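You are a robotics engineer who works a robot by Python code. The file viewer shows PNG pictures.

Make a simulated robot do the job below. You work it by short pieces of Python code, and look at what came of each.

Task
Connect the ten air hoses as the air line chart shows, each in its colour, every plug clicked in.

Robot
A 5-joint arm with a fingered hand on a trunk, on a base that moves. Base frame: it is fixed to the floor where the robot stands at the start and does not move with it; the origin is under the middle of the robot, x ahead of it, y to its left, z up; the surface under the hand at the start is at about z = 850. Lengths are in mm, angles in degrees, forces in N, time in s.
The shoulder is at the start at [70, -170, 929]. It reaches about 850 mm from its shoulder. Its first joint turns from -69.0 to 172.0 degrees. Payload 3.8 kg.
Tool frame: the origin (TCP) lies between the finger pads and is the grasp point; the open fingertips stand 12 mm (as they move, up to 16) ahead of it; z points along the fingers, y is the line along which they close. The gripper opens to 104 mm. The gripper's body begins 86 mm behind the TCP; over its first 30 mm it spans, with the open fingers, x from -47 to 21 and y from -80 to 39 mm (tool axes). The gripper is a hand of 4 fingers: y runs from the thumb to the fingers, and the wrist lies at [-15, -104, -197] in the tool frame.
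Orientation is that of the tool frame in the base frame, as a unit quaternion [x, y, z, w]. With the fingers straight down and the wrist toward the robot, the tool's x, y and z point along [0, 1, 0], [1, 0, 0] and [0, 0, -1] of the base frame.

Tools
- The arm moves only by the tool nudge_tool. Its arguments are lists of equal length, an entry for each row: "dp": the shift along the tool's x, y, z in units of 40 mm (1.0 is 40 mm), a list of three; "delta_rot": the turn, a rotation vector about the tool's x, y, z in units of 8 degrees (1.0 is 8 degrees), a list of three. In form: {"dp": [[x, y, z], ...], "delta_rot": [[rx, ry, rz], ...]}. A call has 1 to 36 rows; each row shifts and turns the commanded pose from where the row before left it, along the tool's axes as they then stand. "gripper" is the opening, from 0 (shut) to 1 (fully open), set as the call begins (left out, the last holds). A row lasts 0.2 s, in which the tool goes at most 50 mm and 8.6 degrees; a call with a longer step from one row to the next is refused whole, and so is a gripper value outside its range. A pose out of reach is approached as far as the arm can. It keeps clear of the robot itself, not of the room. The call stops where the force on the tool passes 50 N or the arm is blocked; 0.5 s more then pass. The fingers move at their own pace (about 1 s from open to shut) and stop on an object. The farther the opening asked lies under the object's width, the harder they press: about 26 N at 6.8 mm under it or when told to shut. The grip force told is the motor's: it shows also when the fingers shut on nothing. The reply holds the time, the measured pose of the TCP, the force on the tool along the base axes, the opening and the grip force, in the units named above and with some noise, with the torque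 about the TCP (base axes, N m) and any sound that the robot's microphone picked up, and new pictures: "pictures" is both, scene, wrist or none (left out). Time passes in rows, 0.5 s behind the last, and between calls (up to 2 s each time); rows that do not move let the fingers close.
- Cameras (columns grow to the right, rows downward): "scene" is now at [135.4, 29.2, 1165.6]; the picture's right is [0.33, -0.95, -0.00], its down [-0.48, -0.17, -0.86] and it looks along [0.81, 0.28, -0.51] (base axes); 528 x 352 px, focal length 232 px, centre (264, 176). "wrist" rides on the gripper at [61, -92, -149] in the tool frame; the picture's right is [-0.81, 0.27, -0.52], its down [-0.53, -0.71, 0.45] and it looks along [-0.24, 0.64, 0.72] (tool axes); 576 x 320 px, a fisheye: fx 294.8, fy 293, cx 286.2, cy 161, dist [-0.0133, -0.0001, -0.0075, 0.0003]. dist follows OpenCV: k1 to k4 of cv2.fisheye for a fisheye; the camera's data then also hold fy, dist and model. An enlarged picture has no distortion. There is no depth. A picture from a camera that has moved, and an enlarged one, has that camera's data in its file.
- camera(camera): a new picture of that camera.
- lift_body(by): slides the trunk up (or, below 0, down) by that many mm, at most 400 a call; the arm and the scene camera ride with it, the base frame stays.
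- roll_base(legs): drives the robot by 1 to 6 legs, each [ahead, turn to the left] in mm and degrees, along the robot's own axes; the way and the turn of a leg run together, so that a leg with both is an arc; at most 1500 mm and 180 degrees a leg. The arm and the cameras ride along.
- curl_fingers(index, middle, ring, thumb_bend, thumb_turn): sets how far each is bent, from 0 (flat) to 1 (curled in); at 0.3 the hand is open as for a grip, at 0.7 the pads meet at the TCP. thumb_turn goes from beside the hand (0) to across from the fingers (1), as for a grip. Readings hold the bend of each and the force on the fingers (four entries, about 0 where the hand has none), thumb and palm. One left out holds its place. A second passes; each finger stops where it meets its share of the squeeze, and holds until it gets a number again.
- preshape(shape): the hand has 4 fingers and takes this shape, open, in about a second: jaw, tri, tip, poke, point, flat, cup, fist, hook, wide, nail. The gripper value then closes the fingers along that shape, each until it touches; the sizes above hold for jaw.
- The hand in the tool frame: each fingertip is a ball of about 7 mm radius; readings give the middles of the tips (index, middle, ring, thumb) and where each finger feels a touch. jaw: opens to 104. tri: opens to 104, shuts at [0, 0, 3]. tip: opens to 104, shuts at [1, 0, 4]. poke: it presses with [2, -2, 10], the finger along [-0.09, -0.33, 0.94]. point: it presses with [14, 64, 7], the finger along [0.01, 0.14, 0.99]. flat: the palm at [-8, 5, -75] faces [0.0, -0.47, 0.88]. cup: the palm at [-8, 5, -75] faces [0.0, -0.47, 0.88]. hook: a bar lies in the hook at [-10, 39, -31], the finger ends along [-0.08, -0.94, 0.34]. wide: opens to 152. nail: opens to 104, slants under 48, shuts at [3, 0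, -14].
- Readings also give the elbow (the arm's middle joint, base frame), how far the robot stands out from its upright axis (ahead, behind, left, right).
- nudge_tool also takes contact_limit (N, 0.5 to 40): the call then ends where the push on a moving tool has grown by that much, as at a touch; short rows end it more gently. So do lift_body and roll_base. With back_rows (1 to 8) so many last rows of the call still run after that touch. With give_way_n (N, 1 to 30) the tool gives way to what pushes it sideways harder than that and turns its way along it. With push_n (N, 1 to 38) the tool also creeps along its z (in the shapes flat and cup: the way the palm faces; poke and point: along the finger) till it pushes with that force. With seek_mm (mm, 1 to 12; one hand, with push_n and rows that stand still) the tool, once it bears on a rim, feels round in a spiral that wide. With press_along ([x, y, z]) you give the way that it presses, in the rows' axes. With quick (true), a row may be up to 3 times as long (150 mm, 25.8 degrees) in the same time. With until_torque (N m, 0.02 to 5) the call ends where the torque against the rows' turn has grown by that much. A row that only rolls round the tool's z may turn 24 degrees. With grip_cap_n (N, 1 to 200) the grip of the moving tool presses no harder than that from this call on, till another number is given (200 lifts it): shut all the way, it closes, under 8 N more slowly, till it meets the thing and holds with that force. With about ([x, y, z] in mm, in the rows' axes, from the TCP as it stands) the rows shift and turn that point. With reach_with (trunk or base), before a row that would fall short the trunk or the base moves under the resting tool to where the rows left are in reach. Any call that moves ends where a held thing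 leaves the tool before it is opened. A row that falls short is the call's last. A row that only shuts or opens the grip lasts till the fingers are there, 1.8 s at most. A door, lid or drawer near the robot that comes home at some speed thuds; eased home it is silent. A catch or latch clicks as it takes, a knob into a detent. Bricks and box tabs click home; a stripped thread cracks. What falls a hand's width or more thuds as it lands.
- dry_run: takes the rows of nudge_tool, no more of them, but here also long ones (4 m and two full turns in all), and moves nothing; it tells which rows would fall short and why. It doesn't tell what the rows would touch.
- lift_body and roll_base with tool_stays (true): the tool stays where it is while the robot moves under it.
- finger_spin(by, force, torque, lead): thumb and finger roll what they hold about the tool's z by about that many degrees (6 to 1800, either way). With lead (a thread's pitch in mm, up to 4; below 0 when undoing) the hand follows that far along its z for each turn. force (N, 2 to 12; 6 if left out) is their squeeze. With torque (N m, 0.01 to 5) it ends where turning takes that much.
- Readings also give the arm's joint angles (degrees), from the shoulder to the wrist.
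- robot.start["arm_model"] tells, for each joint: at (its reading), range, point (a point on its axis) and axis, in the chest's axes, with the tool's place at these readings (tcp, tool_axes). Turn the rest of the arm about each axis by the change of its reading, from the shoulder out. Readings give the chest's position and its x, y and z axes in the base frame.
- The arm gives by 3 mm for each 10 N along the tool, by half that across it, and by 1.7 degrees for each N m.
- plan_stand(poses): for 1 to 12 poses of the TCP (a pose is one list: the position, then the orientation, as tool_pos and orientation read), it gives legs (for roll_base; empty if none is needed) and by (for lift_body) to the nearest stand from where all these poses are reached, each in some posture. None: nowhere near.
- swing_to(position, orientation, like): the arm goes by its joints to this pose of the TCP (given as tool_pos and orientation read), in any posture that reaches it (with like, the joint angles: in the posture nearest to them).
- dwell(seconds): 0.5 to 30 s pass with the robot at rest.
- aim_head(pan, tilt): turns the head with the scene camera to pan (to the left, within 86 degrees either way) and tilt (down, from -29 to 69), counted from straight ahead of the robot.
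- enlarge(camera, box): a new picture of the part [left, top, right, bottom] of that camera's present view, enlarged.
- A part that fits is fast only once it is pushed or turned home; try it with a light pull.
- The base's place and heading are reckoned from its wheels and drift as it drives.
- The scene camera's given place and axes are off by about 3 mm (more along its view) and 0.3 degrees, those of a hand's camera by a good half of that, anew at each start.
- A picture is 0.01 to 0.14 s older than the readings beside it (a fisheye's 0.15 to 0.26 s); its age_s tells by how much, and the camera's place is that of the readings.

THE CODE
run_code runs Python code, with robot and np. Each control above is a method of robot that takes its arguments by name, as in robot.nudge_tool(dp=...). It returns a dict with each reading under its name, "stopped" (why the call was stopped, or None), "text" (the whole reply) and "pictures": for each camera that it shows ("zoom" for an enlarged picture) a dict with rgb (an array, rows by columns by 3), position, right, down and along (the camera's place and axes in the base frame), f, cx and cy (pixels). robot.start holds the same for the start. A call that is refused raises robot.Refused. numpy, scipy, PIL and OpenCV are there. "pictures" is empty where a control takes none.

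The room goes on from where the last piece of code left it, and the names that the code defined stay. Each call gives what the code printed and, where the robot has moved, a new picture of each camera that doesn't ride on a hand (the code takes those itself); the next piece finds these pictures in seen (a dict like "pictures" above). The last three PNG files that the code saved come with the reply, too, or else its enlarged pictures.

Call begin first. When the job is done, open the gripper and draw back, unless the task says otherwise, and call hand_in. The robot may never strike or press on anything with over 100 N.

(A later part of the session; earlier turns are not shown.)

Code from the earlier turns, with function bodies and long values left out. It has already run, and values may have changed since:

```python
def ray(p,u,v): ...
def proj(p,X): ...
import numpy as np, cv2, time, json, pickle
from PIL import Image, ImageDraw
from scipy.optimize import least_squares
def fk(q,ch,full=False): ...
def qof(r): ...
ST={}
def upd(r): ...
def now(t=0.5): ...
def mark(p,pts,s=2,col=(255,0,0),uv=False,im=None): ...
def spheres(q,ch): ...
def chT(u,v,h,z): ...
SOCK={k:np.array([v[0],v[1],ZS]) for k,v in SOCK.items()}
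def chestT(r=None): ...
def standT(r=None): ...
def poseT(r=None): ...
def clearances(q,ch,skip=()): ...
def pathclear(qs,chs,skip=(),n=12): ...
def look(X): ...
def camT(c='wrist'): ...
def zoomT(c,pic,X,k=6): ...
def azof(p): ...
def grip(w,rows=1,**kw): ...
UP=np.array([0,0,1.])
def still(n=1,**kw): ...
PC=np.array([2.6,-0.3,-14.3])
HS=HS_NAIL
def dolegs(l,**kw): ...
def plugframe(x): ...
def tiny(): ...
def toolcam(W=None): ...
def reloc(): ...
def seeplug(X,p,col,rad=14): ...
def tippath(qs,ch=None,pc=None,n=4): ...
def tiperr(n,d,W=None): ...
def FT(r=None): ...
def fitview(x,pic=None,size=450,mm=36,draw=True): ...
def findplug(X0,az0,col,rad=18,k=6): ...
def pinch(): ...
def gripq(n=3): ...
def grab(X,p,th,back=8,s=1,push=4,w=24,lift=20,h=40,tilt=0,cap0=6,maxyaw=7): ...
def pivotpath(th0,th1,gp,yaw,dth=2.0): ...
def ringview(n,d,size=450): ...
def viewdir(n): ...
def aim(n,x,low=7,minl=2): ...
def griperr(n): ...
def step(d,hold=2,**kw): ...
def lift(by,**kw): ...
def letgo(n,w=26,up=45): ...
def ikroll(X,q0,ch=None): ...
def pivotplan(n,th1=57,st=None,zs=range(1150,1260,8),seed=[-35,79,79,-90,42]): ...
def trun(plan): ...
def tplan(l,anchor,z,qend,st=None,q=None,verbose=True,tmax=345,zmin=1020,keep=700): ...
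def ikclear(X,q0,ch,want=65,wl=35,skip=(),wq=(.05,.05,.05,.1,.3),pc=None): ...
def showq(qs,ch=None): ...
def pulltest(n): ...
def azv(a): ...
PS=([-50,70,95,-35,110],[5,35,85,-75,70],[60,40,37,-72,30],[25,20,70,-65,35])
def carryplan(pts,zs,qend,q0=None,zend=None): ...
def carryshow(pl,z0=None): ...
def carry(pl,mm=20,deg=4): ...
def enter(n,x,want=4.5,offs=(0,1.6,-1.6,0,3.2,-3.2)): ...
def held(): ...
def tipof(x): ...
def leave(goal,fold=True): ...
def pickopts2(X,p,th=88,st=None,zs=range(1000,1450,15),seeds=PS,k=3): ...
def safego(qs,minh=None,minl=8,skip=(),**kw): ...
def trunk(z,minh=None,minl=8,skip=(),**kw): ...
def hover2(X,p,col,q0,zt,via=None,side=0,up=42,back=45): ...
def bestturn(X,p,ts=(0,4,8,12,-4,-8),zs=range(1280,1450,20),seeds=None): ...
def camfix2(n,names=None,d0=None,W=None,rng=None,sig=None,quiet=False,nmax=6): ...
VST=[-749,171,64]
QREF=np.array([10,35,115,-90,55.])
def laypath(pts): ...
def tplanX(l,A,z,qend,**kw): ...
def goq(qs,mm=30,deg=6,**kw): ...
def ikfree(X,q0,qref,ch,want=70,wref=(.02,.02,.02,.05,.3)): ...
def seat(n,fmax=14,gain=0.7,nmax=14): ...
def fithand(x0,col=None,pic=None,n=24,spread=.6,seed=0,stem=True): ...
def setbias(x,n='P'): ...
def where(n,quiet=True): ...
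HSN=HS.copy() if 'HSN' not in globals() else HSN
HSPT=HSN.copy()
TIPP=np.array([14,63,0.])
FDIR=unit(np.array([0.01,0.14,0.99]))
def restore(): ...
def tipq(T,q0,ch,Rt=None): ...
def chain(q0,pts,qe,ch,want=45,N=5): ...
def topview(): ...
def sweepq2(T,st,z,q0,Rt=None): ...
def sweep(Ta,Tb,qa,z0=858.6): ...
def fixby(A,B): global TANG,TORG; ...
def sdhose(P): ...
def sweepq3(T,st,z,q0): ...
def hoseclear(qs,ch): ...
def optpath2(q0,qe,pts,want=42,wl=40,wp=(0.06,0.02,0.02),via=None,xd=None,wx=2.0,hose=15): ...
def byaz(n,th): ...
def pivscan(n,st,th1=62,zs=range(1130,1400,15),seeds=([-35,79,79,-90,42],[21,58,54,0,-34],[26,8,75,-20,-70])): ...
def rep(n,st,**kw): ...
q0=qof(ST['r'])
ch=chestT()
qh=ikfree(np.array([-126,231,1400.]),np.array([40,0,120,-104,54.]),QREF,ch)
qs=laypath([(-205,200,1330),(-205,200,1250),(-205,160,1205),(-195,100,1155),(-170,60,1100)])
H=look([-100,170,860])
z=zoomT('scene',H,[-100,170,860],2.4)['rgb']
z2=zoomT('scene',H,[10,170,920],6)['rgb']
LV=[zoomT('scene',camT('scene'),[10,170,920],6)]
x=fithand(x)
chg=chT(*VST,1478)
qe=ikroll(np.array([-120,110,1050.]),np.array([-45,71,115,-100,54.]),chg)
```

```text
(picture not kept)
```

```python
tiny()
plan=tplanX([47.5,0,0],(-190,110,853),standT()[3],qe,tmax=240,zmin=1030); trun(plan); reloc(); print(standT().round(1),pinch().round())
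LV.append(zoomT('wrist',camT(),[10,170,930],2.5))
x=fithand(x); ST['tip']=tipof(x); qP,zP=pivotplan('P',62)
pl=carryplan([(-130,110,1050),(-50,65,1035)],[1420,1350],qP,zend=zP+95); carryshow(pl); assert all(q[3]<0 for q,z in pl); carry(pl,mm=16); print(gripq())
W=robot.camera(camera='wrist')['pictures']['wrist']['rgb']
Image.fromarray(np.hstack([cv2.resize(LV[1]['rgb'],(810,450)),cv2.resize(W,(810,450))])).save('a.png')
```

```text
[ 0. 12.] [ -1.  18. 110. -76.  63.] [-204.   48. 1037.] [-190.  163. 1037.] z [ 0.1  0.3 -0.9]
[ 0. 12.] [ -4.  34. 111. -79.  54.] [-159.   54. 1067.] [-148.  178. 1067.] z [ 0.1 -0.  -1. ]
[ 0. 12.] [-12.  43. 111. -78.  50.] [-148.   95. 1053.] [-146.  220. 1053.] z [ 0.1 -0.3 -1. ]
[ 0. 12.] [-23.  52. 109. -91.  48.] [-158.   79. 1042.] [-152.  203. 1042.] z [ 0.  -0.6 -0.8]
cost 1.7 bad [] hard 99 low 163 tether 254 last [209. 152. 214.] base 90 end [-748.  170.   65. 1478.]
stand [-749.4  171.5   65.4 1477.8] (0.7, 12.7, 26.4)
loc: too few []
loc n=6/6 score=0.89 rot=-1.03 shift=[ -2.05 -12.88] res=0.8 MAIN IN A1 B1 C1 D1
[-748.6  171.1   64.4 1476.4] [-154.  203. 1041.]
inhand th=-89.6 yaw=1.9 roll=-23 tip=[ 38.2  -0.8 -15.4] (+-0.0) score=0.39 axis-mid=[ 0.  -0.2 -0.4] grip at -8.9
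pivot plan cost 0.71 z 1206 [-38.  81.  86. -93.  43.] [   6.   67.   61. -104.   30.] low [17. 24. 29. 29. 20. 15. 16. 20. 18.] hard 107
[ -40.   69.  114. -100.   46.] 1420 [-130.  110. 1050.] x [-0.3  0.3 -0.9] [202. 163. 300.]
[ -40.   77.  100. -100.   45.] 1350 [ -50.   65. 1035.] x [-0.1  0.1 -1. ] [161. 155. 254.]
[-38.  81.  86. -93.  43.] 1301 [  22.   39. 1035.] x [ 0.   0.1 -1. ] [168. 107. 169.]
(1.4, 13.3, 25.8)
at 4697 s; hardest press of base, trunk or arm so far: 42 N; pictures: scene, t.png, a.png
```

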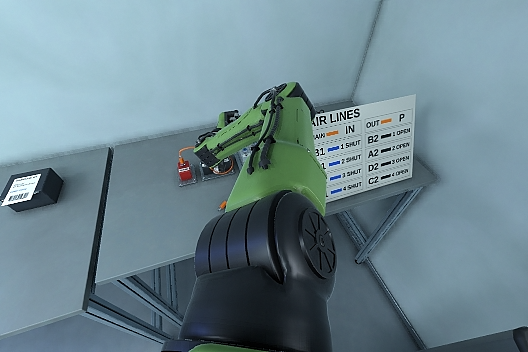

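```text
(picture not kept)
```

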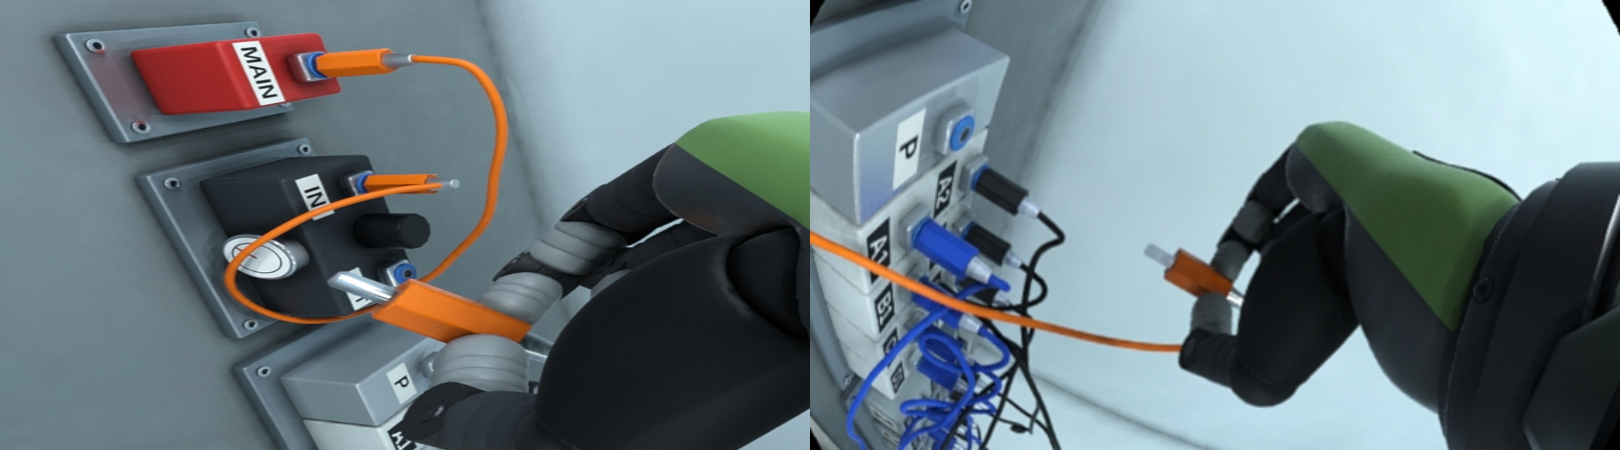

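```python
tiny()
code='''
def pivot2(n,x,th1=66,cap=6,minl=2):
    gp=ST['gp'].copy(); dn=poseT()[1].T@-UP; th0=np.degrees(np.arctan2(dn[0],dn[2])); back=(plugframe(x)[0]-gp)@plugframe(x)[1]
    qs=pivotpath(th0,th1,gp,dn[1]); c=pathclear([qof(ST['r'])]+qs,chestT(),n=2); assert c[1]>minl and c[0]>25,c
    still(3,gripper=0,grip_cap_n=cap); k=int(np.ceil(len(qs)/3)); log=[]
    for i in range(0,len(qs),k):
        goq(qs[i:i+k],mm=5,deg=3); now(); held(); log.append(FT().round(1).tolist())
    still(4,gripper=0,grip_cap_n=200); now(1)
    x=np.array(x); x[3]=-th1-4; x[:3]=gp+back*plugframe(x)[1]; print('pivot F',log); x=fithand(x,n=24,stem=False); ST['tip']=tipof(x); print(gripq(2)); return x
def report(n):
    e=where(n); ax=tiperr(n,ST['d'],ST['W'])[1]
    print('tip',e.round(1),'lean',np.degrees(-ax[:2]).round(1),'grip',griperr(n).round(1),'view',viewdir(n).round(2),FT().round(1),'nob',ST['nob'])
'''
open('lib90.py','w').write(code); exec(code)
n='P'; x=aim(n,x); setbias(x); x=enter(n,x); x=fithand(x,n=8,stem=False); x=pivot2(n,x,68); report(n)
Image.fromarray(np.hstack([ringview(n,ST['d'],450),fitview(x)])).save('a.png')
```

```text
inhand th=-88.0 yaw=-0.0 roll=-23 tip=[ 37.8  -1.6 -13.5] (+-0.0) score=0.39 axis-mid=[-0.  -0.1  0.6] grip at -9.6
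fix [1.5 0.4 2. ] P:0.63/0.0
inhand th=-87.7 yaw=0.1 roll=-22 tip=[ 37.8  -1.7 -13.4] (+-0.0) score=0.39 axis-mid=[-0.  -0.4  0.5] grip at -9.6
fix [ 1.6 -1.3  0.1] P:0.82/0.0 OUT:0.82/0.1
over P [-0.2 -2.   9.2] lean [ 0.3 -0.2]
enter 0 [-0.2 -0.1  2.2] 1.5:0.0 3.5:1.7 3.8:3.3 5.4:2.3 at along -0.7 side -0.4
inhand th=-86.6 yaw=-0.9 roll=-22 tip=[ 37.4  -2.2 -12.5] (+-0.2) score=0.37 axis-mid=[-0.1  0.   1.1] grip at -9.1
pivot F [[0.1, 0.0, 1.1], [-0.0, -0.1, -1.6], [0.1, -0.9, 2.6]]
inhand th=-71.7 yaw=-5.0 roll=-23 tip=[34.9 -4.1 -3.7] (+-0.0) score=0.45 axis-mid=[-0.3 -0.1  0.8] grip at -8.6
(1.2, 13.2, 26.2)
tip [-1.5  1.9 -4.7] lean [ 1.6 -4.7] grip [-0.  -0.7 28.8] view [ 0.36 -0.93 -0.  ] [-0.5 -1.   2.1] nob 2
at 4724 s; hardest press of base, trunk or arm so far: 42 N; pictures: scene, t.png, a.png
```

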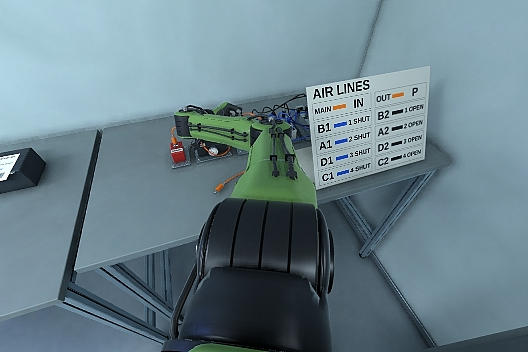

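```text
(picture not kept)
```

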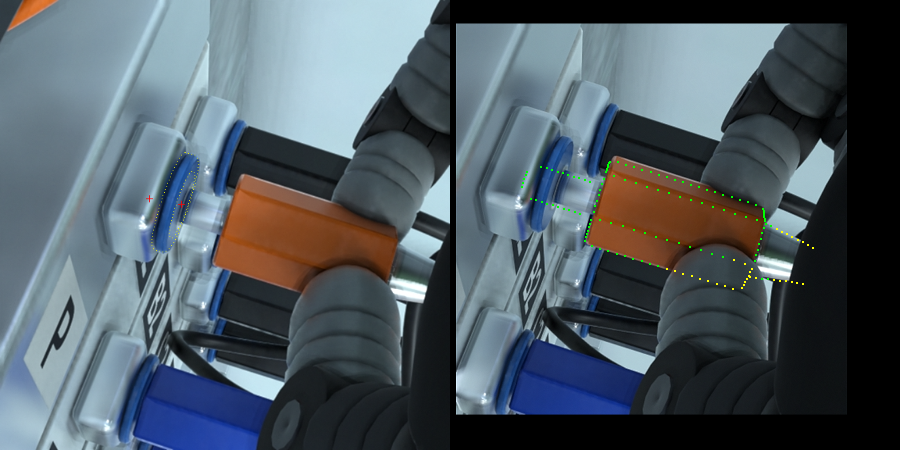

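```python
tiny()
step(np.array([-0.5,1.3,0.]),2); ok=seat(n); print('snap',ok,FT().round(1))
if ok: print('pull ok',pulltest(n))
W=robot.camera(camera='wrist')['pictures']['wrist']['rgb']
Image.fromarray(np.hstack([cv2.resize(W,(810,450)),ringview(n,ST['d'],450)])).save('a.png')
```

```text
4.5:2.5(0.5,-2.6|1,-2) 4.9:4.8(0.6,-2.3|0,-3) 6.2:6.3(0.1,-2.0|-1,-3) 7.0:8.7(0.0,-1.8|-1,-3) 7.5:10.9(-0.2,-1.7|-0,-4) ['heard: snap'] 11.0:8.8(0.0,-1.1|-1,-3) 11.9:10.4(0.1,-1.4|-1,-2) 12.2:13.7(0.1,-1.5|-0,-3)
snap True [-0.4 -2.8 13.7]
pull [13.8, 1.9, -4.0] depth 10.1 []
pull ok True
at 4737 s; hardest press of base, trunk or arm so far: 42 N; pictures: scene, t.png, a.png
```

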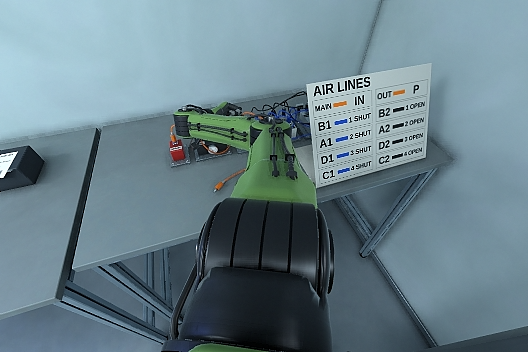

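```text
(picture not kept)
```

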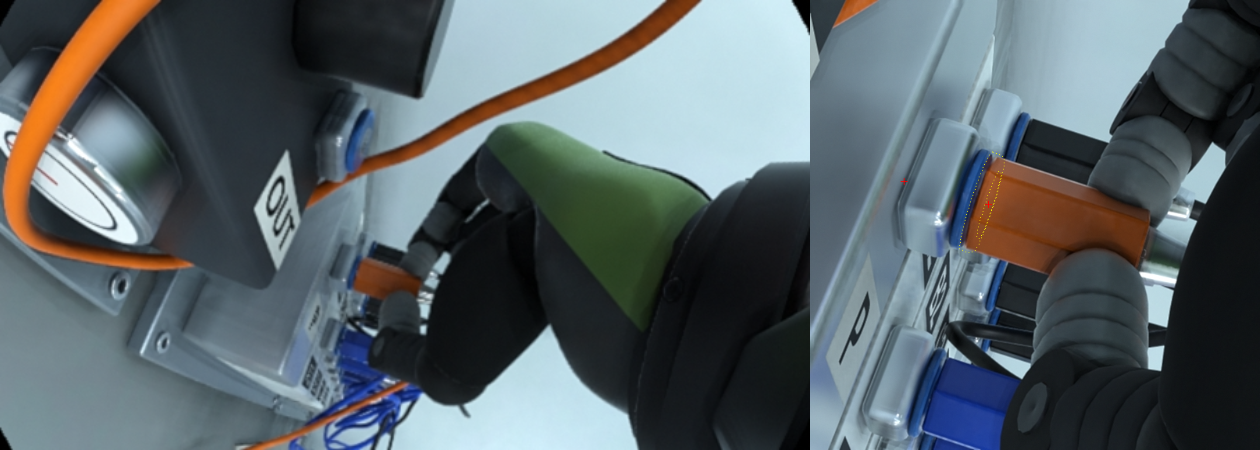

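```python
tiny()
LV.append(camT()); letgo(n,up=45); W0=camT(); LV.append(W0)
r=lift(60,contact_limit=3); now(1); print(r['stopped'],FT().round(1)); W=camT(); LV.append(W); print([w['position'].round() for w in LV])
Image.fromarray(np.hstack([cv2.resize(W0['rgb'],(810,450)),cv2.resize(W['rgb'],(810,450))])).save('a.png')
```

```text
let go [ 0.   0.1 -0.3]  []
None [ 0.   0.1 -0. ]
[array([-632.,  183., 1676.]), array([-280.,  294., 1117.]), array([-43., 204., 927.]), array([-41., 204., 972.]), array([ -42.,  205., 1031.])]
at 4749 s; hardest press of base, trunk or arm so far: 42 N; pictures: scene, t.png, a.png
```

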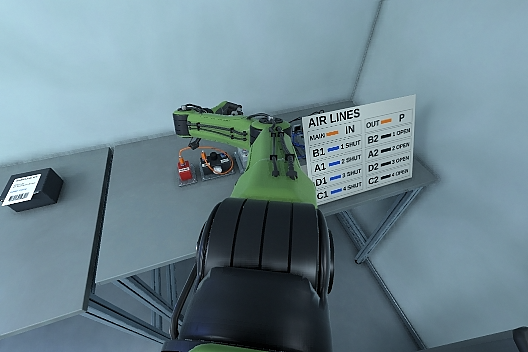

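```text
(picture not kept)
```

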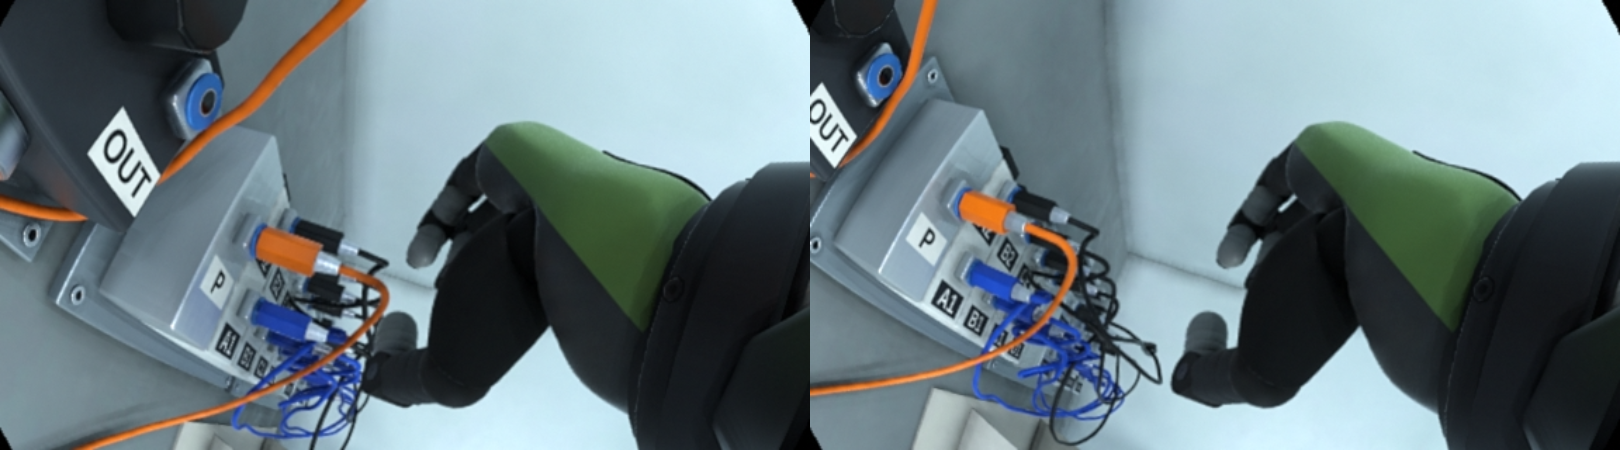

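```python
tiny()
def omask(im):
    h=cv2.cvtColor(im,cv2.COLOR_RGB2HSV); return ((h[...,0]<22)&(h[...,1]>120)&(h[...,2]>70)).astype(np.uint8)
DT=[cv2.distanceTransform(1-omask(w['rgb']),cv2.DIST_L2,3)-0.5*cv2.distanceTransform(omask(w['rgb']),cv2.DIST_L2,3) for w in LV]
px=np.array([(1015,174),(1100,181),(1170,193),(1230,215),(1270,238),(1300,262),(1325,297),(1333,335),(1315,382),(1270,408),(1215,402),(1175,372),(1145,325),(1130,270)],float); px[:,0]-=792; px/=1.5
LOOP=[]
for u_,v_ in px:
    o_,d_=ray(LV[0],u_,v_); best=[]
    for z_ in np.arange(858,1010,1.0):
        Xp=o_+d_*(z_-o_[2])/d_[2]; c=0; k=0
        for w,dt in list(zip(LV,DT))[1:]:
            a_,b_=proj(w,Xp)
            if 0<a_<dt.shape[1]-1 and 0<b_<dt.shape[0]-1 and (Xp-w['position'])@w['along']>0: c+=min(dt[int(b_),int(a_)]*np.linalg.norm(Xp-w['position'])/w['f'],6); k+=1
        if k: best.append(((c+2)/(k+0.5),k,Xp))
    best.sort(key=lambda a:a[0]); LOOP.append(best[0][2]); print(best[0][2].round(),round(best[0][0],1),best[0][1])
LOOP=np.array(LOOP)
```

```text
[ 20. 247. 974.] 0.7 1
[ 22. 209. 965.] 0.8 1
[ 90. 177. 881.] -1.5 1
[ 23. 150. 938.] -0.1 4
[ 21. 131. 924.] -0.1 4
[ 18. 116. 909.] -0.1 4
[  8. 105. 895.] 0.8 4
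[ -5. 101. 882.] 2.9 4
[-22. 110. 867.] -0.0 3
[-33. 132. 862.] 0.4 2
[-38. 159. 875.] 0.5 2
[-108.  178.  991.] -0.5 1
[-12. 191. 903.] 0.7 1
[  7. 197. 920.] 0.1 1
at 4749 s; hardest press of base, trunk or arm so far: 42 N; pictures: t.png
```

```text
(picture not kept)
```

```python
tiny()
trunk(1478); upd(robot.preshape(shape='point')); HS[:]=HSPT; ST['tip']=(PC,np.array([1.,0,0])); st=standT(); L=[]
Ta=np.array([1,130,921.]); Tb=np.array([58,127,918.])
def sweepq4(T,st,z,q0):
    ch=chT(*st[:3],z); lo=np.array([-58,0,30,-100,-160]); hi=np.array([150,78,128,100,160.]); LP=np.array([[20,247,974],[22,209,965],[22,180,953],[20,279,965],[21,42,975],[-10,40,975]])
    def f(y):
        P,R=fk(y,ch); a,b=clearances(y,ch); Cs,rs=spheres(y,ch); fd=R@FDIR; dl=(np.linalg.norm(Cs[:,None]-LP[None],axis=2).min(1)-rs)
        return np.r_[P+R@TIPP-T,0.25*np.maximum(0,60-a),0.3*np.maximum(0,np.r_[0,25,15,np.full(len(b)-3,25)]-b),0.15*np.maximum(0,20-dl),3*(fd[0]-0.1),2*fd[1],0.01*(y-q0)]
    s=least_squares(f,np.clip(q0,lo+.1,hi-.1),bounds=(lo,hi),max_nfev=60); P,R=fk(s.x,ch); a,b=clearances(s.x,ch)
    return s.cost,s.x,np.linalg.norm(P+R@TIPP-T),a[1:].min(),b[1:].min(),R@FDIR,R[:,1]
for z in (1380,1410,1435):
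    for q0 in ([-45,66,90,-60,110],[-20,50,70,-60,100],[-40,60,70,-30,70],[-30,60,80,-60,140]):
        o=sweepq4(Ta,st,z,np.array(q0,float)); o2=sweepq4(Tb,st,z,o[1]); L.append((o[0]+o2[0]+(0.02*np.abs(o[1]-o2[1]).max())**2,z,o,o2))
L.sort(key=lambda a:a[0])
for c,z,o,o2 in L[:4]:
    for k in (o,o2): print('  %.2f z%d'%(c,z),k[1].round(),'e %.1f hard %.0f low %.0f'%k[2:5],k[5].round(2),k[6].round(2))
```

```text
0.77 z1435 [-49.  70.  70.  -6.  95.] e 0.0 hard 87 low 22 [ 0.18  0.03 -0.98] [0.88 0.48 0.03]
  0.77 z1435 [-31.  60.  62. -18.  79.] e 0.1 hard 108 low 23 [ 0.36 -0.08 -0.93] [0.92 0.36 0.17]
  1.09 z1435 [-48.  68.  78. -23. 110.] e 0.0 hard 119 low 22 [ 0.21  0.06 -0.98] [0.98 0.18 0.08]
  1.09 z1435 [-31.  60.  62. -18.  79.] e 0.1 hard 108 low 23 [ 0.36 -0.08 -0.93] [0.92 0.36 0.17]
  1.17 z1410 [-57.  78.  85. -32. 120.] e 0.0 hard 137 low 21 [ 0.23 -0.04 -0.97] [0.98 0.18 0.08]
  1.17 z1410 [-39.  67.  68. -20.  89.] e 0.1 hard 105 low 23 [ 0.35 -0.07 -0.94] [0.92 0.36 0.16]
  1.21 z1410 [-57.  78.  85. -31. 126.] e 0.0 hard 136 low 22 [ 0.22  0.02 -0.98] [0.99 0.11 0.08]
  1.21 z1410 [-39.  67.  68. -20.  89.] e 0.1 hard 105 low 23 [ 0.35 -0.07 -0.94] [0.92 0.35 0.16]
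at 4753 s; hardest press of base, trunk or arm so far: 42 N; pictures: scene, t.png
```

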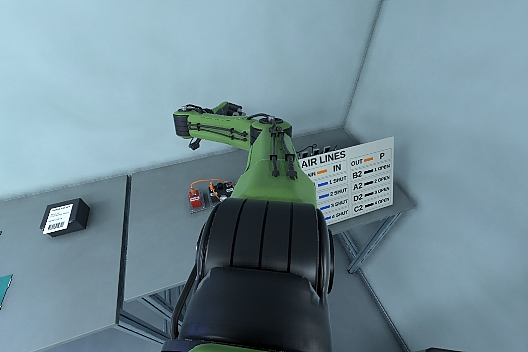

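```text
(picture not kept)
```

```python
tiny()
qa=L[1][2][1]; ch=chestT(); q0=qof(now()); q1=tipq(np.array([-5,125,1030.]),qa,ch); c=pathclear([q0,q1,qa],ch); print(q1.round(),c,tippath([q0,q1,qa],n=3)); assert c[0]>50 and c[1]>30
safego([q1,qa],mm=20); now(1); W=camT(); P,R=toolcam(W); print('tip',(P+R@TIPP).round(1)); d=camfix2('OUT'); print(d)
Image.fromarray(np.array(mark(ST['W'],[SOCK['OUT'],Ta,P+R@TIPP],2))).save('a.png')
```

```text
[-69.  90.  97. -54. 142.] (np.float64(130.3), np.float64(41.7), np.float64(218.9)) [[56, 58, 1193], [34, 101, 1127], [-70, 114, 1030], [-58, 105, 1016], [-55, 102, 997], [-60, 107, 974]]
tip [  1.3 130.2 964.7]
fix [ 1.1 -2.2  1.2] OUT:0.58/0.0
[ 1.1  -2.18  1.23]
at 4762 s; hardest press of base, trunk or arm so far: 42 N; pictures: scene, t.png, a.png
```

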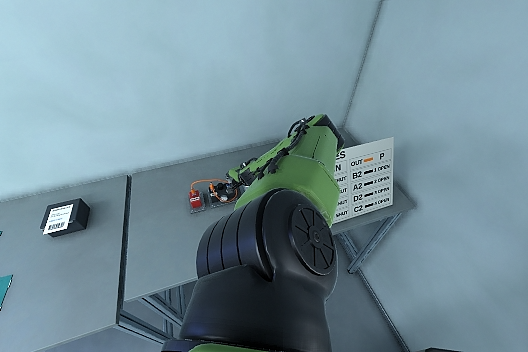

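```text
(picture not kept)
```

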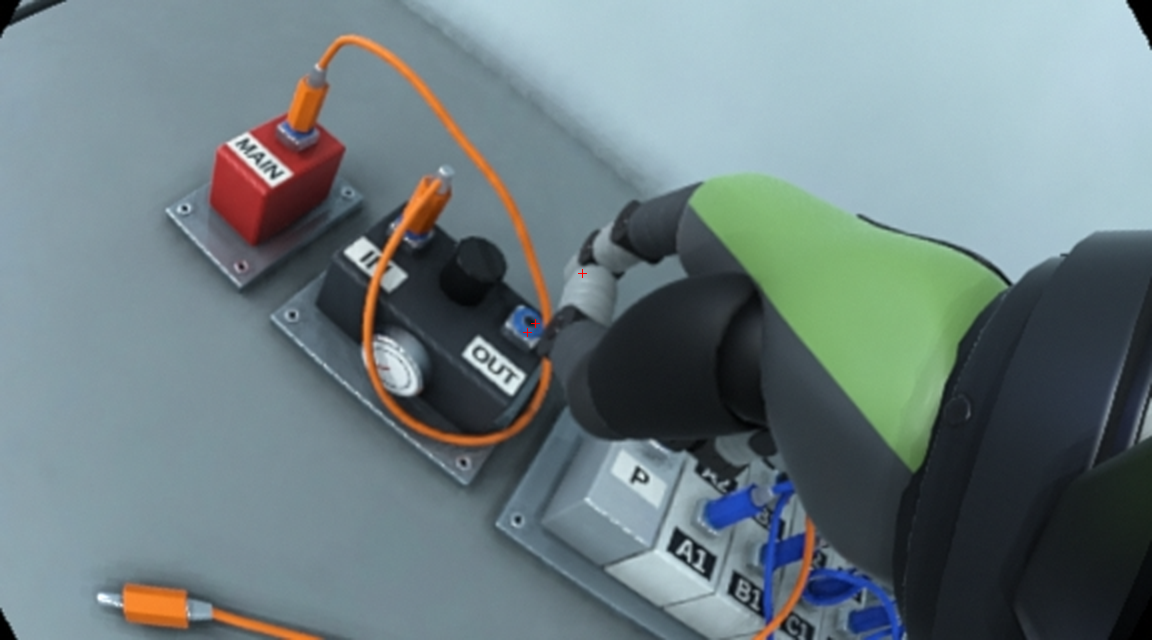

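```python
tiny()
P,R=toolcam(); T=P+R@TIPP; r=upd(robot.lift_body(by=float(921-T[2]),contact_limit=2)); s_=r['stopped']; r=now(); P,R=toolcam(); T=P+R@TIPP; print('down',T.round(1),FT().round(1),s_)
assert not s_
ch=chestT(); q=qof(r); P,R=fk(q,ch); T0=P+R@TIPP; qs=[]
for t in np.linspace(0,1,7)[1:]:
    q=sweepq4(T0+t*(np.array([62,129,919.])-T),standT(),standT()[3],q)[1]; qs.append(q); P,R=fk(q,ch); print(q.round(),(P+R@TIPP).round(1))
c=pathclear([qof(r)]+qs,ch); print(c); assert c[0]>35
r=safego(qs,minl=5,mm=4,deg=2,contact_limit=4); s_=r['stopped']; r=now(2); P,R=toolcam(); T=P+R@TIPP; print('swept',T.round(1),FT().round(1),s_,r['finger forces']); W0=camT()
Image.fromarray(cv2.resize(W0['rgb'],(1152,640))).save('a.png')
```

```text
down [  1.4 128.9 920.9] [ 0.1 -0.   0.4] None
[-45.  66.  71. -13. 102.] [ 10.  130.7 921.2]
[-41.  64.  67.  -9.  98.] [ 20.1 130.7 920.9]
[-38.  62.  64.  -8.  96.] [ 30.2 130.7 920.6]
[-35.  61.  63. -12.  89.] [ 40.3 130.8 920.3]
[-32.  60.  60. -11.  79.] [ 50.4 130.8 920. ]
[-29.  59.  58. -12.  83.] [ 60.4 130.7 919.8]
(np.float64(89.5), np.float64(10.7), np.float64(141.5))
swept [ 62.1 128.5 920.4] [-0.2  0.1  0.2] None [0.0, 0.0, 0.1, 0.0, 0.1, 0.1]
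at 4773 s; hardest press of base, trunk or arm so far: 42 N; pictures: scene, t.png, a.png
```

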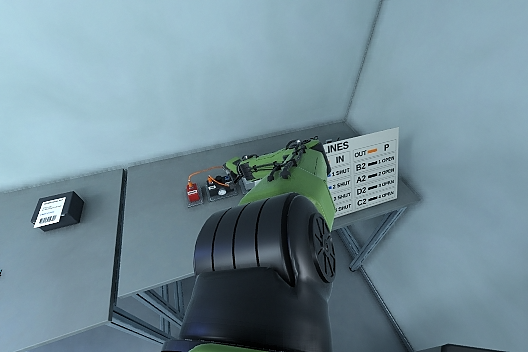

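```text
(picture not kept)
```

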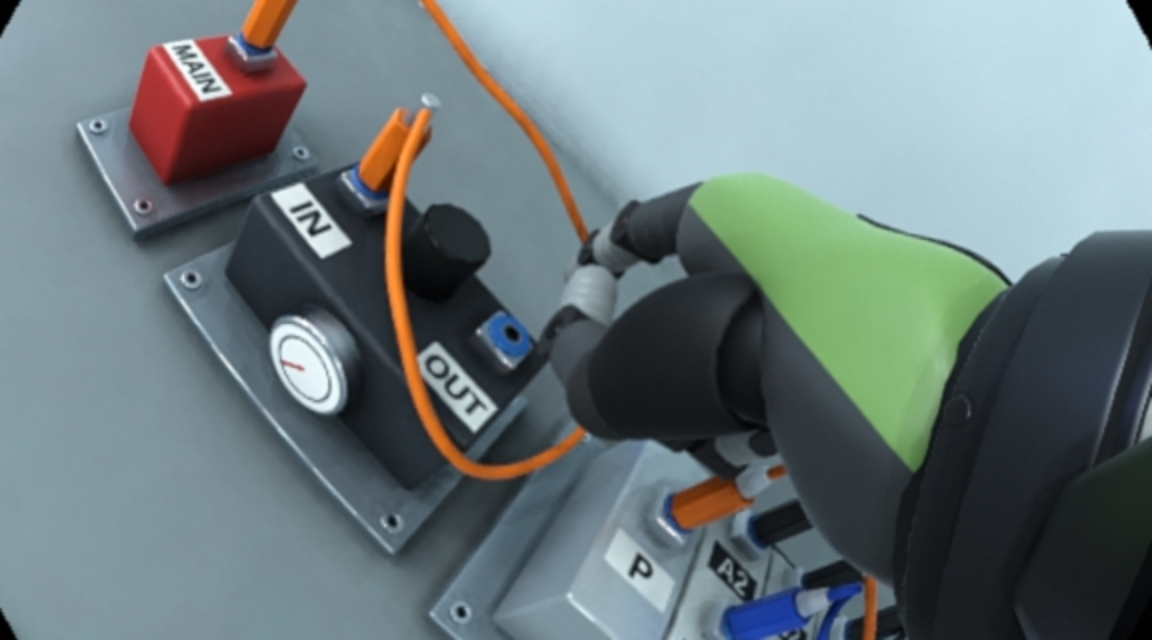

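```python
tiny()
r=lift(1480-standT()[3],contact_limit=3); now(2); W0=camT()
q=tipq(np.array([30,95,1020.]),qof(ST['r']),chestT()); c=pathclear([qof(ST['r']),q],chestT()); print(q.round(),c); safego(q,mm=12); now(2); W1=camT()
Image.fromarray(np.hstack([cv2.resize(W0['rgb'],(810,450)),cv2.resize(W1['rgb'],(810,450))])).save('a.png')
```

```text
[-53.  76.  51.  26. 108.] (np.float64(64.5), np.float64(47.5), np.float64(173.8))
at 4782 s; hardest press of base, trunk or arm so far: 42 N; pictures: scene, t.png, a.png
```

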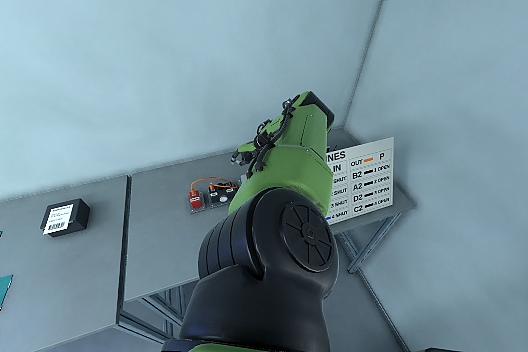

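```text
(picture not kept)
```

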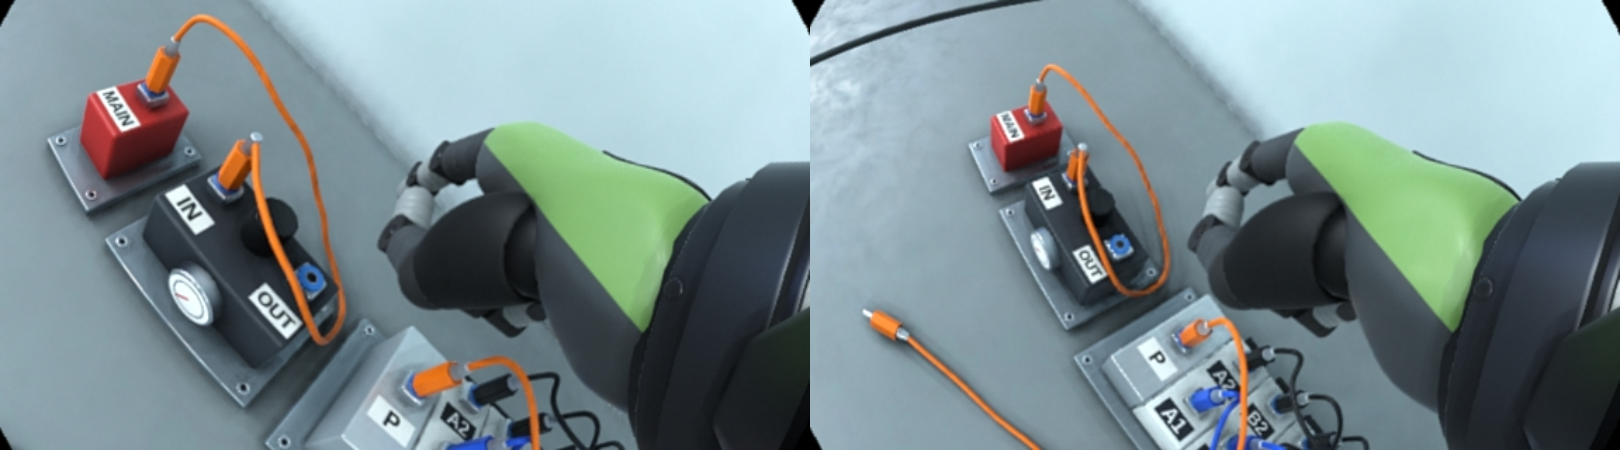

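```python
tiny()
H=look([10,150,920]); LV=[W1,W0,zoomT('scene',H,[10,170,920],6)]
def tri(LV,px):
    DT=[cv2.distanceTransform(1-omask(w['rgb']),cv2.DIST_L2,3)-0.5*cv2.distanceTransform(omask(w['rgb']),cv2.DIST_L2,3) for w in LV]; out=[]
    for u_,v_ in px:
        o_,d_=ray(LV[0],u_,v_); best=[]
        for z_ in np.arange(870,1000,1.0):
            Xp=o_+d_*(z_-o_[2])/d_[2]; c=0; k=0
            for w,dt in list(zip(LV,DT))[1:]:
                a_,b_=proj(w,Xp)
                if 0<a_<dt.shape[1]-1 and 0<b_<dt.shape[0]-1 and (Xp-w['position'])@w['along']>0: c+=min(dt[int(b_),int(a_)]*np.linalg.norm(Xp-w['position'])/w['f'],6); k+=1
            if k: best.append(((c+2)/(k+0.5),k,Xp))
        best.sort(key=lambda a:a[0]); out.append(best[0][2]); print(best[0][2].round(),round(best[0][0],1),best[0][1],'| next',[b[2][2] for b in best[1:6]])
    return np.array(out)
px=np.array([(1083,200),(1092,240),(1108,272),(1130,294),(1155,288),(1166,262),(1160,215),(1140,165),(1110,120),(1075,83)],float); px[:,0]-=810; px/=1.40625
LOOP=tri(LV,px); Image.fromarray(cv2.resize(np.array(mark(LV[2],list(LOOP),1)),(1056,704))).save('a.png')
```

```text
[  1. 164. 935.] -0.1 2 | next [np.float64(934.0), np.float64(936.0), np.float64(932.0), np.float64(933.0), np.float64(937.0)]
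[ -7. 136. 929.] 0.1 2 | next [np.float64(930.0), np.float64(931.0), np.float64(928.0), np.float64(932.0), np.float64(926.0)]
[ -4. 115. 912.] 0.1 2 | next [np.float64(913.0), np.float64(911.0), np.float64(910.0), np.float64(914.0), np.float64(909.0)]
[ 11.  97. 889.] 0.9 2 | next [np.float64(887.0), np.float64(880.0), np.float64(888.0), np.float64(886.0), np.float64(885.0)]
[ 40.  95. 872.] 0.3 2 | next [np.float64(874.0), np.float64(873.0), np.float64(870.0), np.float64(871.0), np.float64(876.0)]
[ 62. 109. 875.] 0.1 2 | next [np.float64(877.0), np.float64(874.0), np.float64(876.0), np.float64(878.0), np.float64(872.0)]
[ 77. 146. 888.] 0.1 2 | next [np.float64(887.0), np.float64(889.0), np.float64(890.0), np.float64(886.0), np.float64(885.0)]
[ 65. 179. 926.] 0.3 2 | next [np.float64(927.0), np.float64(928.0), np.float64(925.0), np.float64(929.0), np.float64(924.0)]
[ 53. 217. 946.] 0.1 2 | next [np.float64(947.0), np.float64(948.0), np.float64(944.0), np.float64(945.0), np.float64(949.0)]
[ 29. 243. 971.] 0.1 2 | next [np.float64(970.0), np.float64(969.0), np.float64(973.0), np.float64(974.0), np.float64(968.0)]
at 4783 s; hardest press of base, trunk or arm so far: 42 N; pictures: scene, t.png, a.png
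```

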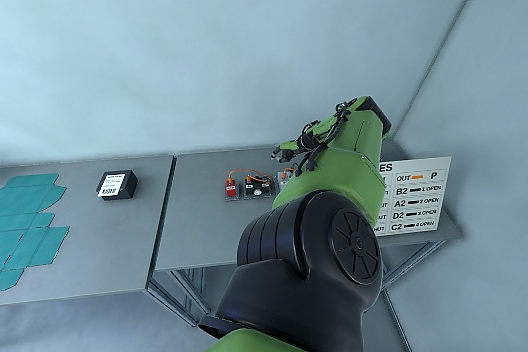

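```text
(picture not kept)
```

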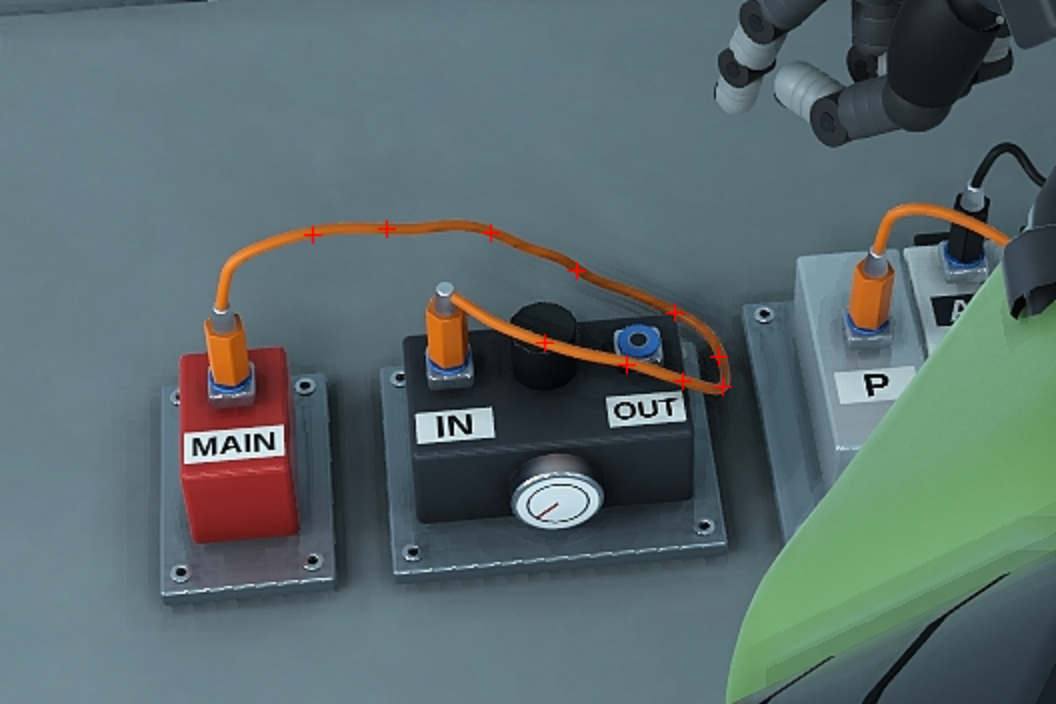

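```python
tiny()
o_,d_=ray(W1,(885-810)/1.40625,324/1.40625); Xt=o_+d_*(856.1-o_[2])/d_[2]; print(Xt.round())
upd(robot.preshape(shape='nail')); grip(26,4,grip_cap_n=200); HS[:]=HSN; now()
X,p=seeplug(Xt,azv(125),'o'); Image.fromarray(cv2.resize(ST['pv'],(450,450))).save('a.png')
t,o=bestturn(X,p,ts=(-12,-8,-4,0,4,8,12),zs=range(1280,1450,20),seeds=PS[:2])
```

```text
[-175.  177.  856.]
plug [-175.08  176.42  856.1 ] az 128.1 score 237 off [ 0.83 -0.79  1.77]
turn 4 cost 0.02 z 1440 [-43.  51.  78.  -9.  75.] {'th': 88.2, 'yaw': -0.1, 'tilt': 0.2}
at 4787 s; hardest press of base, trunk or arm so far: 42 N; pictures: scene, t.png, a.png
```

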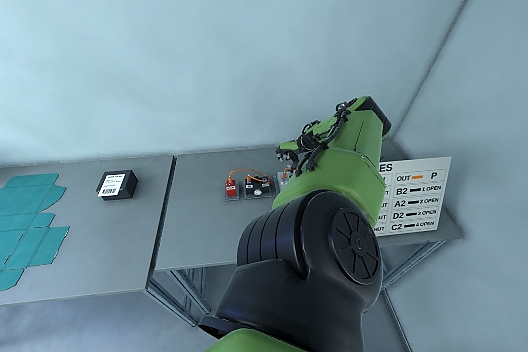

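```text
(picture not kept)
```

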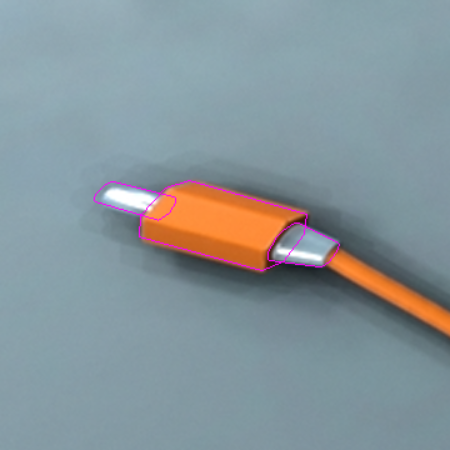

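```python
tiny()
q0=qof(ST['r']); ch=chestT(); qf=ikclear(np.array([-150,120,1020.]),np.array([-48,60,105,-55,70.]),ch,want=80)
qs=optpath2(q0,qf,[(-30,100,1060),(-90,110,1050)],want=60,wl=80,wp=(.03,.03,.03)); showq(qs); c=pathclear([q0]+qs,ch); print(c); assert c[0]>45 and c[1]>50
safego(qs,mm=20); dolegs([0,0,4]); o=pickopts2(X,p,zs=range(1380,1441,10),seeds=[o[2]],k=1)[0]
X,p=hover2(X,p,'o',o[2],o[1],side=5,back=40); print(X,azof(p))
W=camT(); Image.fromarray(np.hstack([cv2.resize(np.array(mark(W,[X],1)),(864,480)),cv2.resize(ST['pv'],(480,480))])).save('a.png')
```

```text
[-53.  80.  75. -18.  93.] [  -9.  106. 1022.] x [-0.53  0.79 -0.31] z [ 0.21 -0.23 -0.95] hard 148 low 93
[-56.  80.  97. -53.  80.] [ -77.  113. 1028.] x [-0.49  0.62 -0.62] z [ 0.35 -0.51 -0.78] hard 197 low 118
[-57.  76. 109. -62.  70.] [-150.  120. 1020.] x [-0.59  0.5  -0.63] z [ 0.33 -0.56 -0.76] hard 197 low 146
(np.float64(81.0), np.float64(78.1), np.float64(221.0))
legs [[0.0, 4.0]] stand [-748.9  169.5   68.5 1481.1] 
cost 0.03 z 1440 [-42.  51.  78.  -9.  75.] hard 144 {'th': 88.2, 'yaw': -0.1, 'tilt': 0.2}
plug [-174.5   176.35  856.1 ] az 128.9 score 175 off [ 0.03 -1.88  0.41]
[-174.5   176.35  856.1 ] 128.8698869206768
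at 4798 s; hardest press of base, trunk or arm so far: 42 N; pictures: scene, t.png, a.png
```

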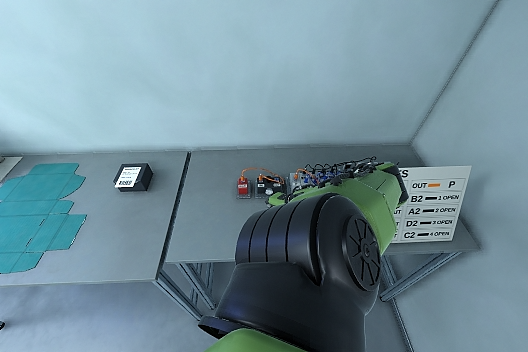

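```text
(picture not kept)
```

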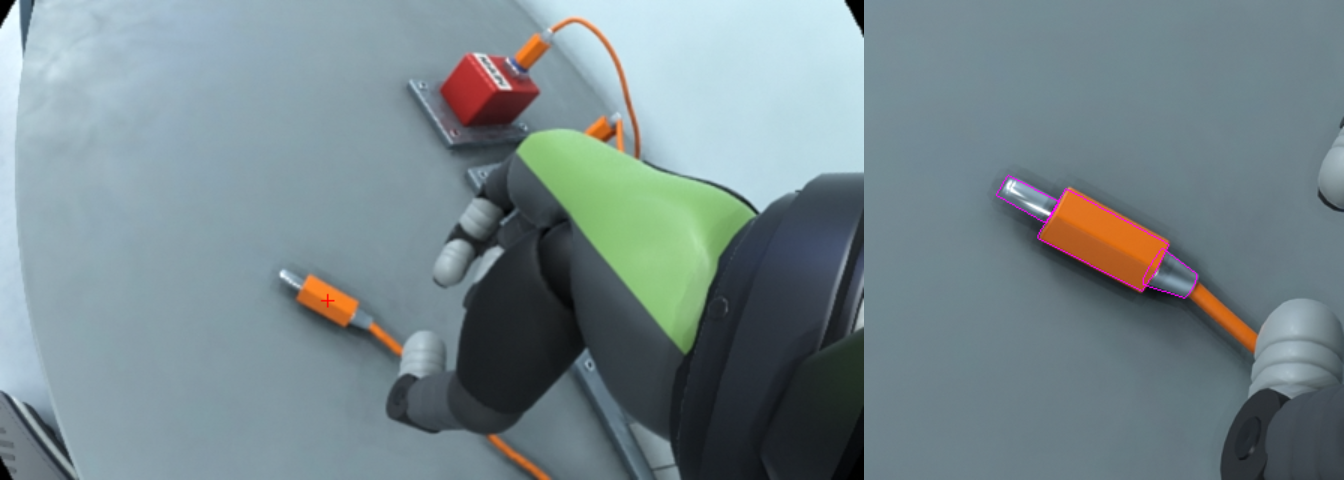

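```python
tiny()
x0=grab(X,p,88,back=9); now(1); g=gripq(); print(g); x=fithand(x0); ST['tip']=tipof(x)
Image.fromarray(fitview(x)).save('a.png')
st=standT()
for h in (38,42,46,50): rep('OUT',[round(st[0]),round(st[1]),h],zs=range(1290,1425,15),seeds=([8,34,50,27,-53],),th1=68)
```

```text
grab [87.8, -0.1, -0.3] down [1.3 1.7 1.6] (0.8, 0.0) on table (2.0, 14.0, 26.3) lifted (1.1, 14.2, 26.1)
(1.0, 13.9, 26.3)
inhand th=-87.8 yaw=-4.9 roll=-17 tip=[ 36.5  -4.1 -13.3] (+-0.1) score=0.38 axis-mid=[-0.  -0.2  0.6] grip at -8.8
OUT [-748, 171, 38] cost 0.33 z 1395 [ 13.  30.  43.  31. -55.] [  9.  32.  61.   1. -40.] low [11. 16. 15. 14. 12.] [21.  3.  3.  3.  3.] hard 94 arm 60 base 91 az [30. 23.]
OUT [-748, 171, 42] cost 0.33 z 1380 [  7.  36.  46.  34. -48.] [  2.  39.  65.   2. -32.] low [11. 16. 17. 17. 15.] [21.  2.  2.  3.  3.] hard 72 arm 60 base 91 az [36. 27.]
OUT [-748, 171, 46] cost 0.33 z 1380 [  5.  40.  42.  41. -44.] [ -3.  45.  63.  10. -26.] low [11. 16. 17. 17. 17.] [21.  2.  2.  2.  2.] hard 59 arm 60 base 91 az [41. 34.]
OUT [-748, 171, 50] cost 0.63 z 1380 [  3.  44.  34.  51. -41.] [ -8.  50.  57.  22. -21.] low [11. 16. 17. 17. 17.] [21.  2.  2.  2.  2.] hard 47 arm 60 base 91 az [46. 41.]
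at 4812 s; hardest press of base, trunk or arm so far: 42 N; pictures: scene, t.png, a.png
```

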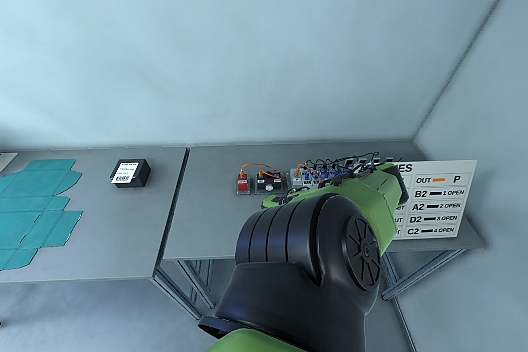

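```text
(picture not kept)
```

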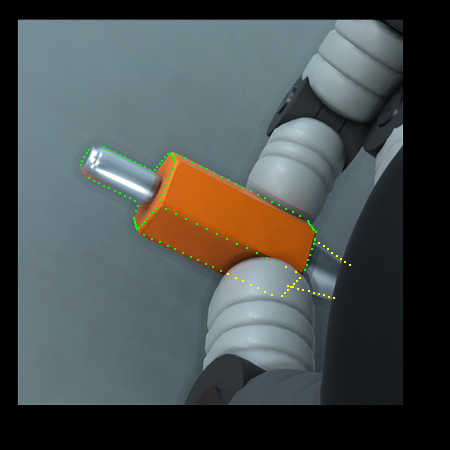

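```python
tiny()
trunk(1478,minl=0); held(); q0=qof(ST['r']); ch=chestT(); print(pinch().round(),q0.round())
qf=ikclear(np.array([-70,190,1170.]),np.array([-10,50,95,-30,10.]),ch,want=90)
qs=optpath2(q0,qf,[(-160,170,970),(-135,170,1040),(-100,180,1110)],want=70,wl=70,wp=(.04,.04,.04)); showq(qs); c=pathclear([q0]+qs,ch); print(c)
chg=chT(-748,171,42,1478); qe=ikclear(np.array([20,110,1200.]),np.array([25,35,70,10,-45.]),chg); print(qe.round())
plan=tplan([-27,0,0],'P',1478,qe,q=qf,tmax=315,zmin=1120)
```

```text
[-168.  170.  900.] [-43.  52.  78.  -8.  76.]
[-50.  64.  99. -42.  58.] [-156.  173.  963.] x [-0.75  0.47 -0.46] z [ 0.29 -0.4  -0.87] hard 217 low 103
[-49.  71. 109. -68.  40.] [-132.  171. 1036.] x [-0.65  0.12 -0.75] z [ 0.54 -0.62 -0.57] hard 244 low 147
[-47.  77. 112. -83.  24.] [ -99.  180. 1108.] x [-0.51 -0.19 -0.84] z [ 0.68 -0.69 -0.25] hard 258 low 172
[-44.  82. 112. -91.   9.] [ -70.  190. 1170.] x [-0.39 -0.45 -0.8 ] z [ 0.74 -0.67  0.02] hard 283 low 208
(np.float64(152.7), np.float64(42.4), np.float64(179.7))
[-15.  68.  81.  16. -45.]
[  0. -14.] [-35.  76. 105. -73.  27.] [ -46.  242. 1128.] [ -49.   76. 1128.] z [ 0.7 -0.6 -0.4]
[  0. -14.] [-22.  69.  96. -38.  27.] [  -5.  198. 1122.] [ -20.   24. 1122.] z [ 0.7 -0.3 -0.7]
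cost 6.1 bad [] hard 163 low 165 tether 282 last [ 69. 169. 260.] base 91 end [-748.  171.   41. 1478.]
at 4813 s; hardest press of base, trunk or arm so far: 42 N; pictures: scene, t.png
```

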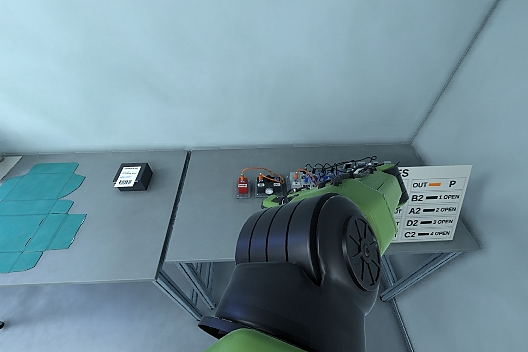

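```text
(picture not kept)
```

```python
tiny()
safego(qs[:3],mm=14,deg=3); held(); print(FT().round(1),gripq())
plan=tplan([-27,0,0],'P',standT()[3],qe,tmax=300,zmin=1110); trun(plan); reloc(); print(standT().round(1),pinch().round(),qof(ST['r']).round())
x=fithand(x); ST['tip']=tipof(x)
W=camT(); H=look([0,90,1000]); z=zoomT('scene',H,[0,90,1000],2.4)['rgb']
Image.fromarray(np.hstack([cv2.resize(W['rgb'],(864,480)),cv2.resize(z,(720,480))])).save('a.png')
```

```text
[ 0.7  0.6 -0.3] (-0.7, 13.3, 26.2)
[  0. -14.] [-28.  72.  85. -57.  33.] [  37.  206. 1111.] [  24.   22. 1111.] z [ 0.6 -0.6 -0.5]
[  0. -14.] [-15.  64.  85. -24.  25.] [  30.  207. 1121.] [  17.   24. 1121.] z [ 0.7 -0.2 -0.7]
cost 5.9 bad [] hard 147 low 149 tether 244 last [ 68. 163. 261.] base 91 end [-749.  172.   41. 1479.]
stand [-748.2  172.    40.8 1478.5] (0.2, 13.1, 25.4)
[-749.9  171.5   41.4 1478.6] [  17.   22. 1122.] [-15.  65.  85. -25.  25.]
inhand th=-86.5 yaw=-4.0 roll=-22 tip=[ 36.4  -3.8 -11.9] (+-0.0) score=0.38 axis-mid=[-0.   0.3  0.7] grip at -9.2
at 4832 s; hardest press of base, trunk or arm so far: 42 N; pictures: scene, t.png, a.png
```

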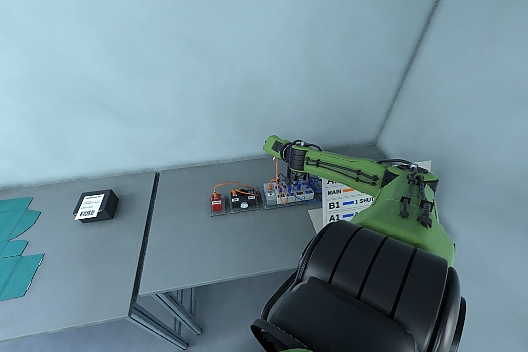

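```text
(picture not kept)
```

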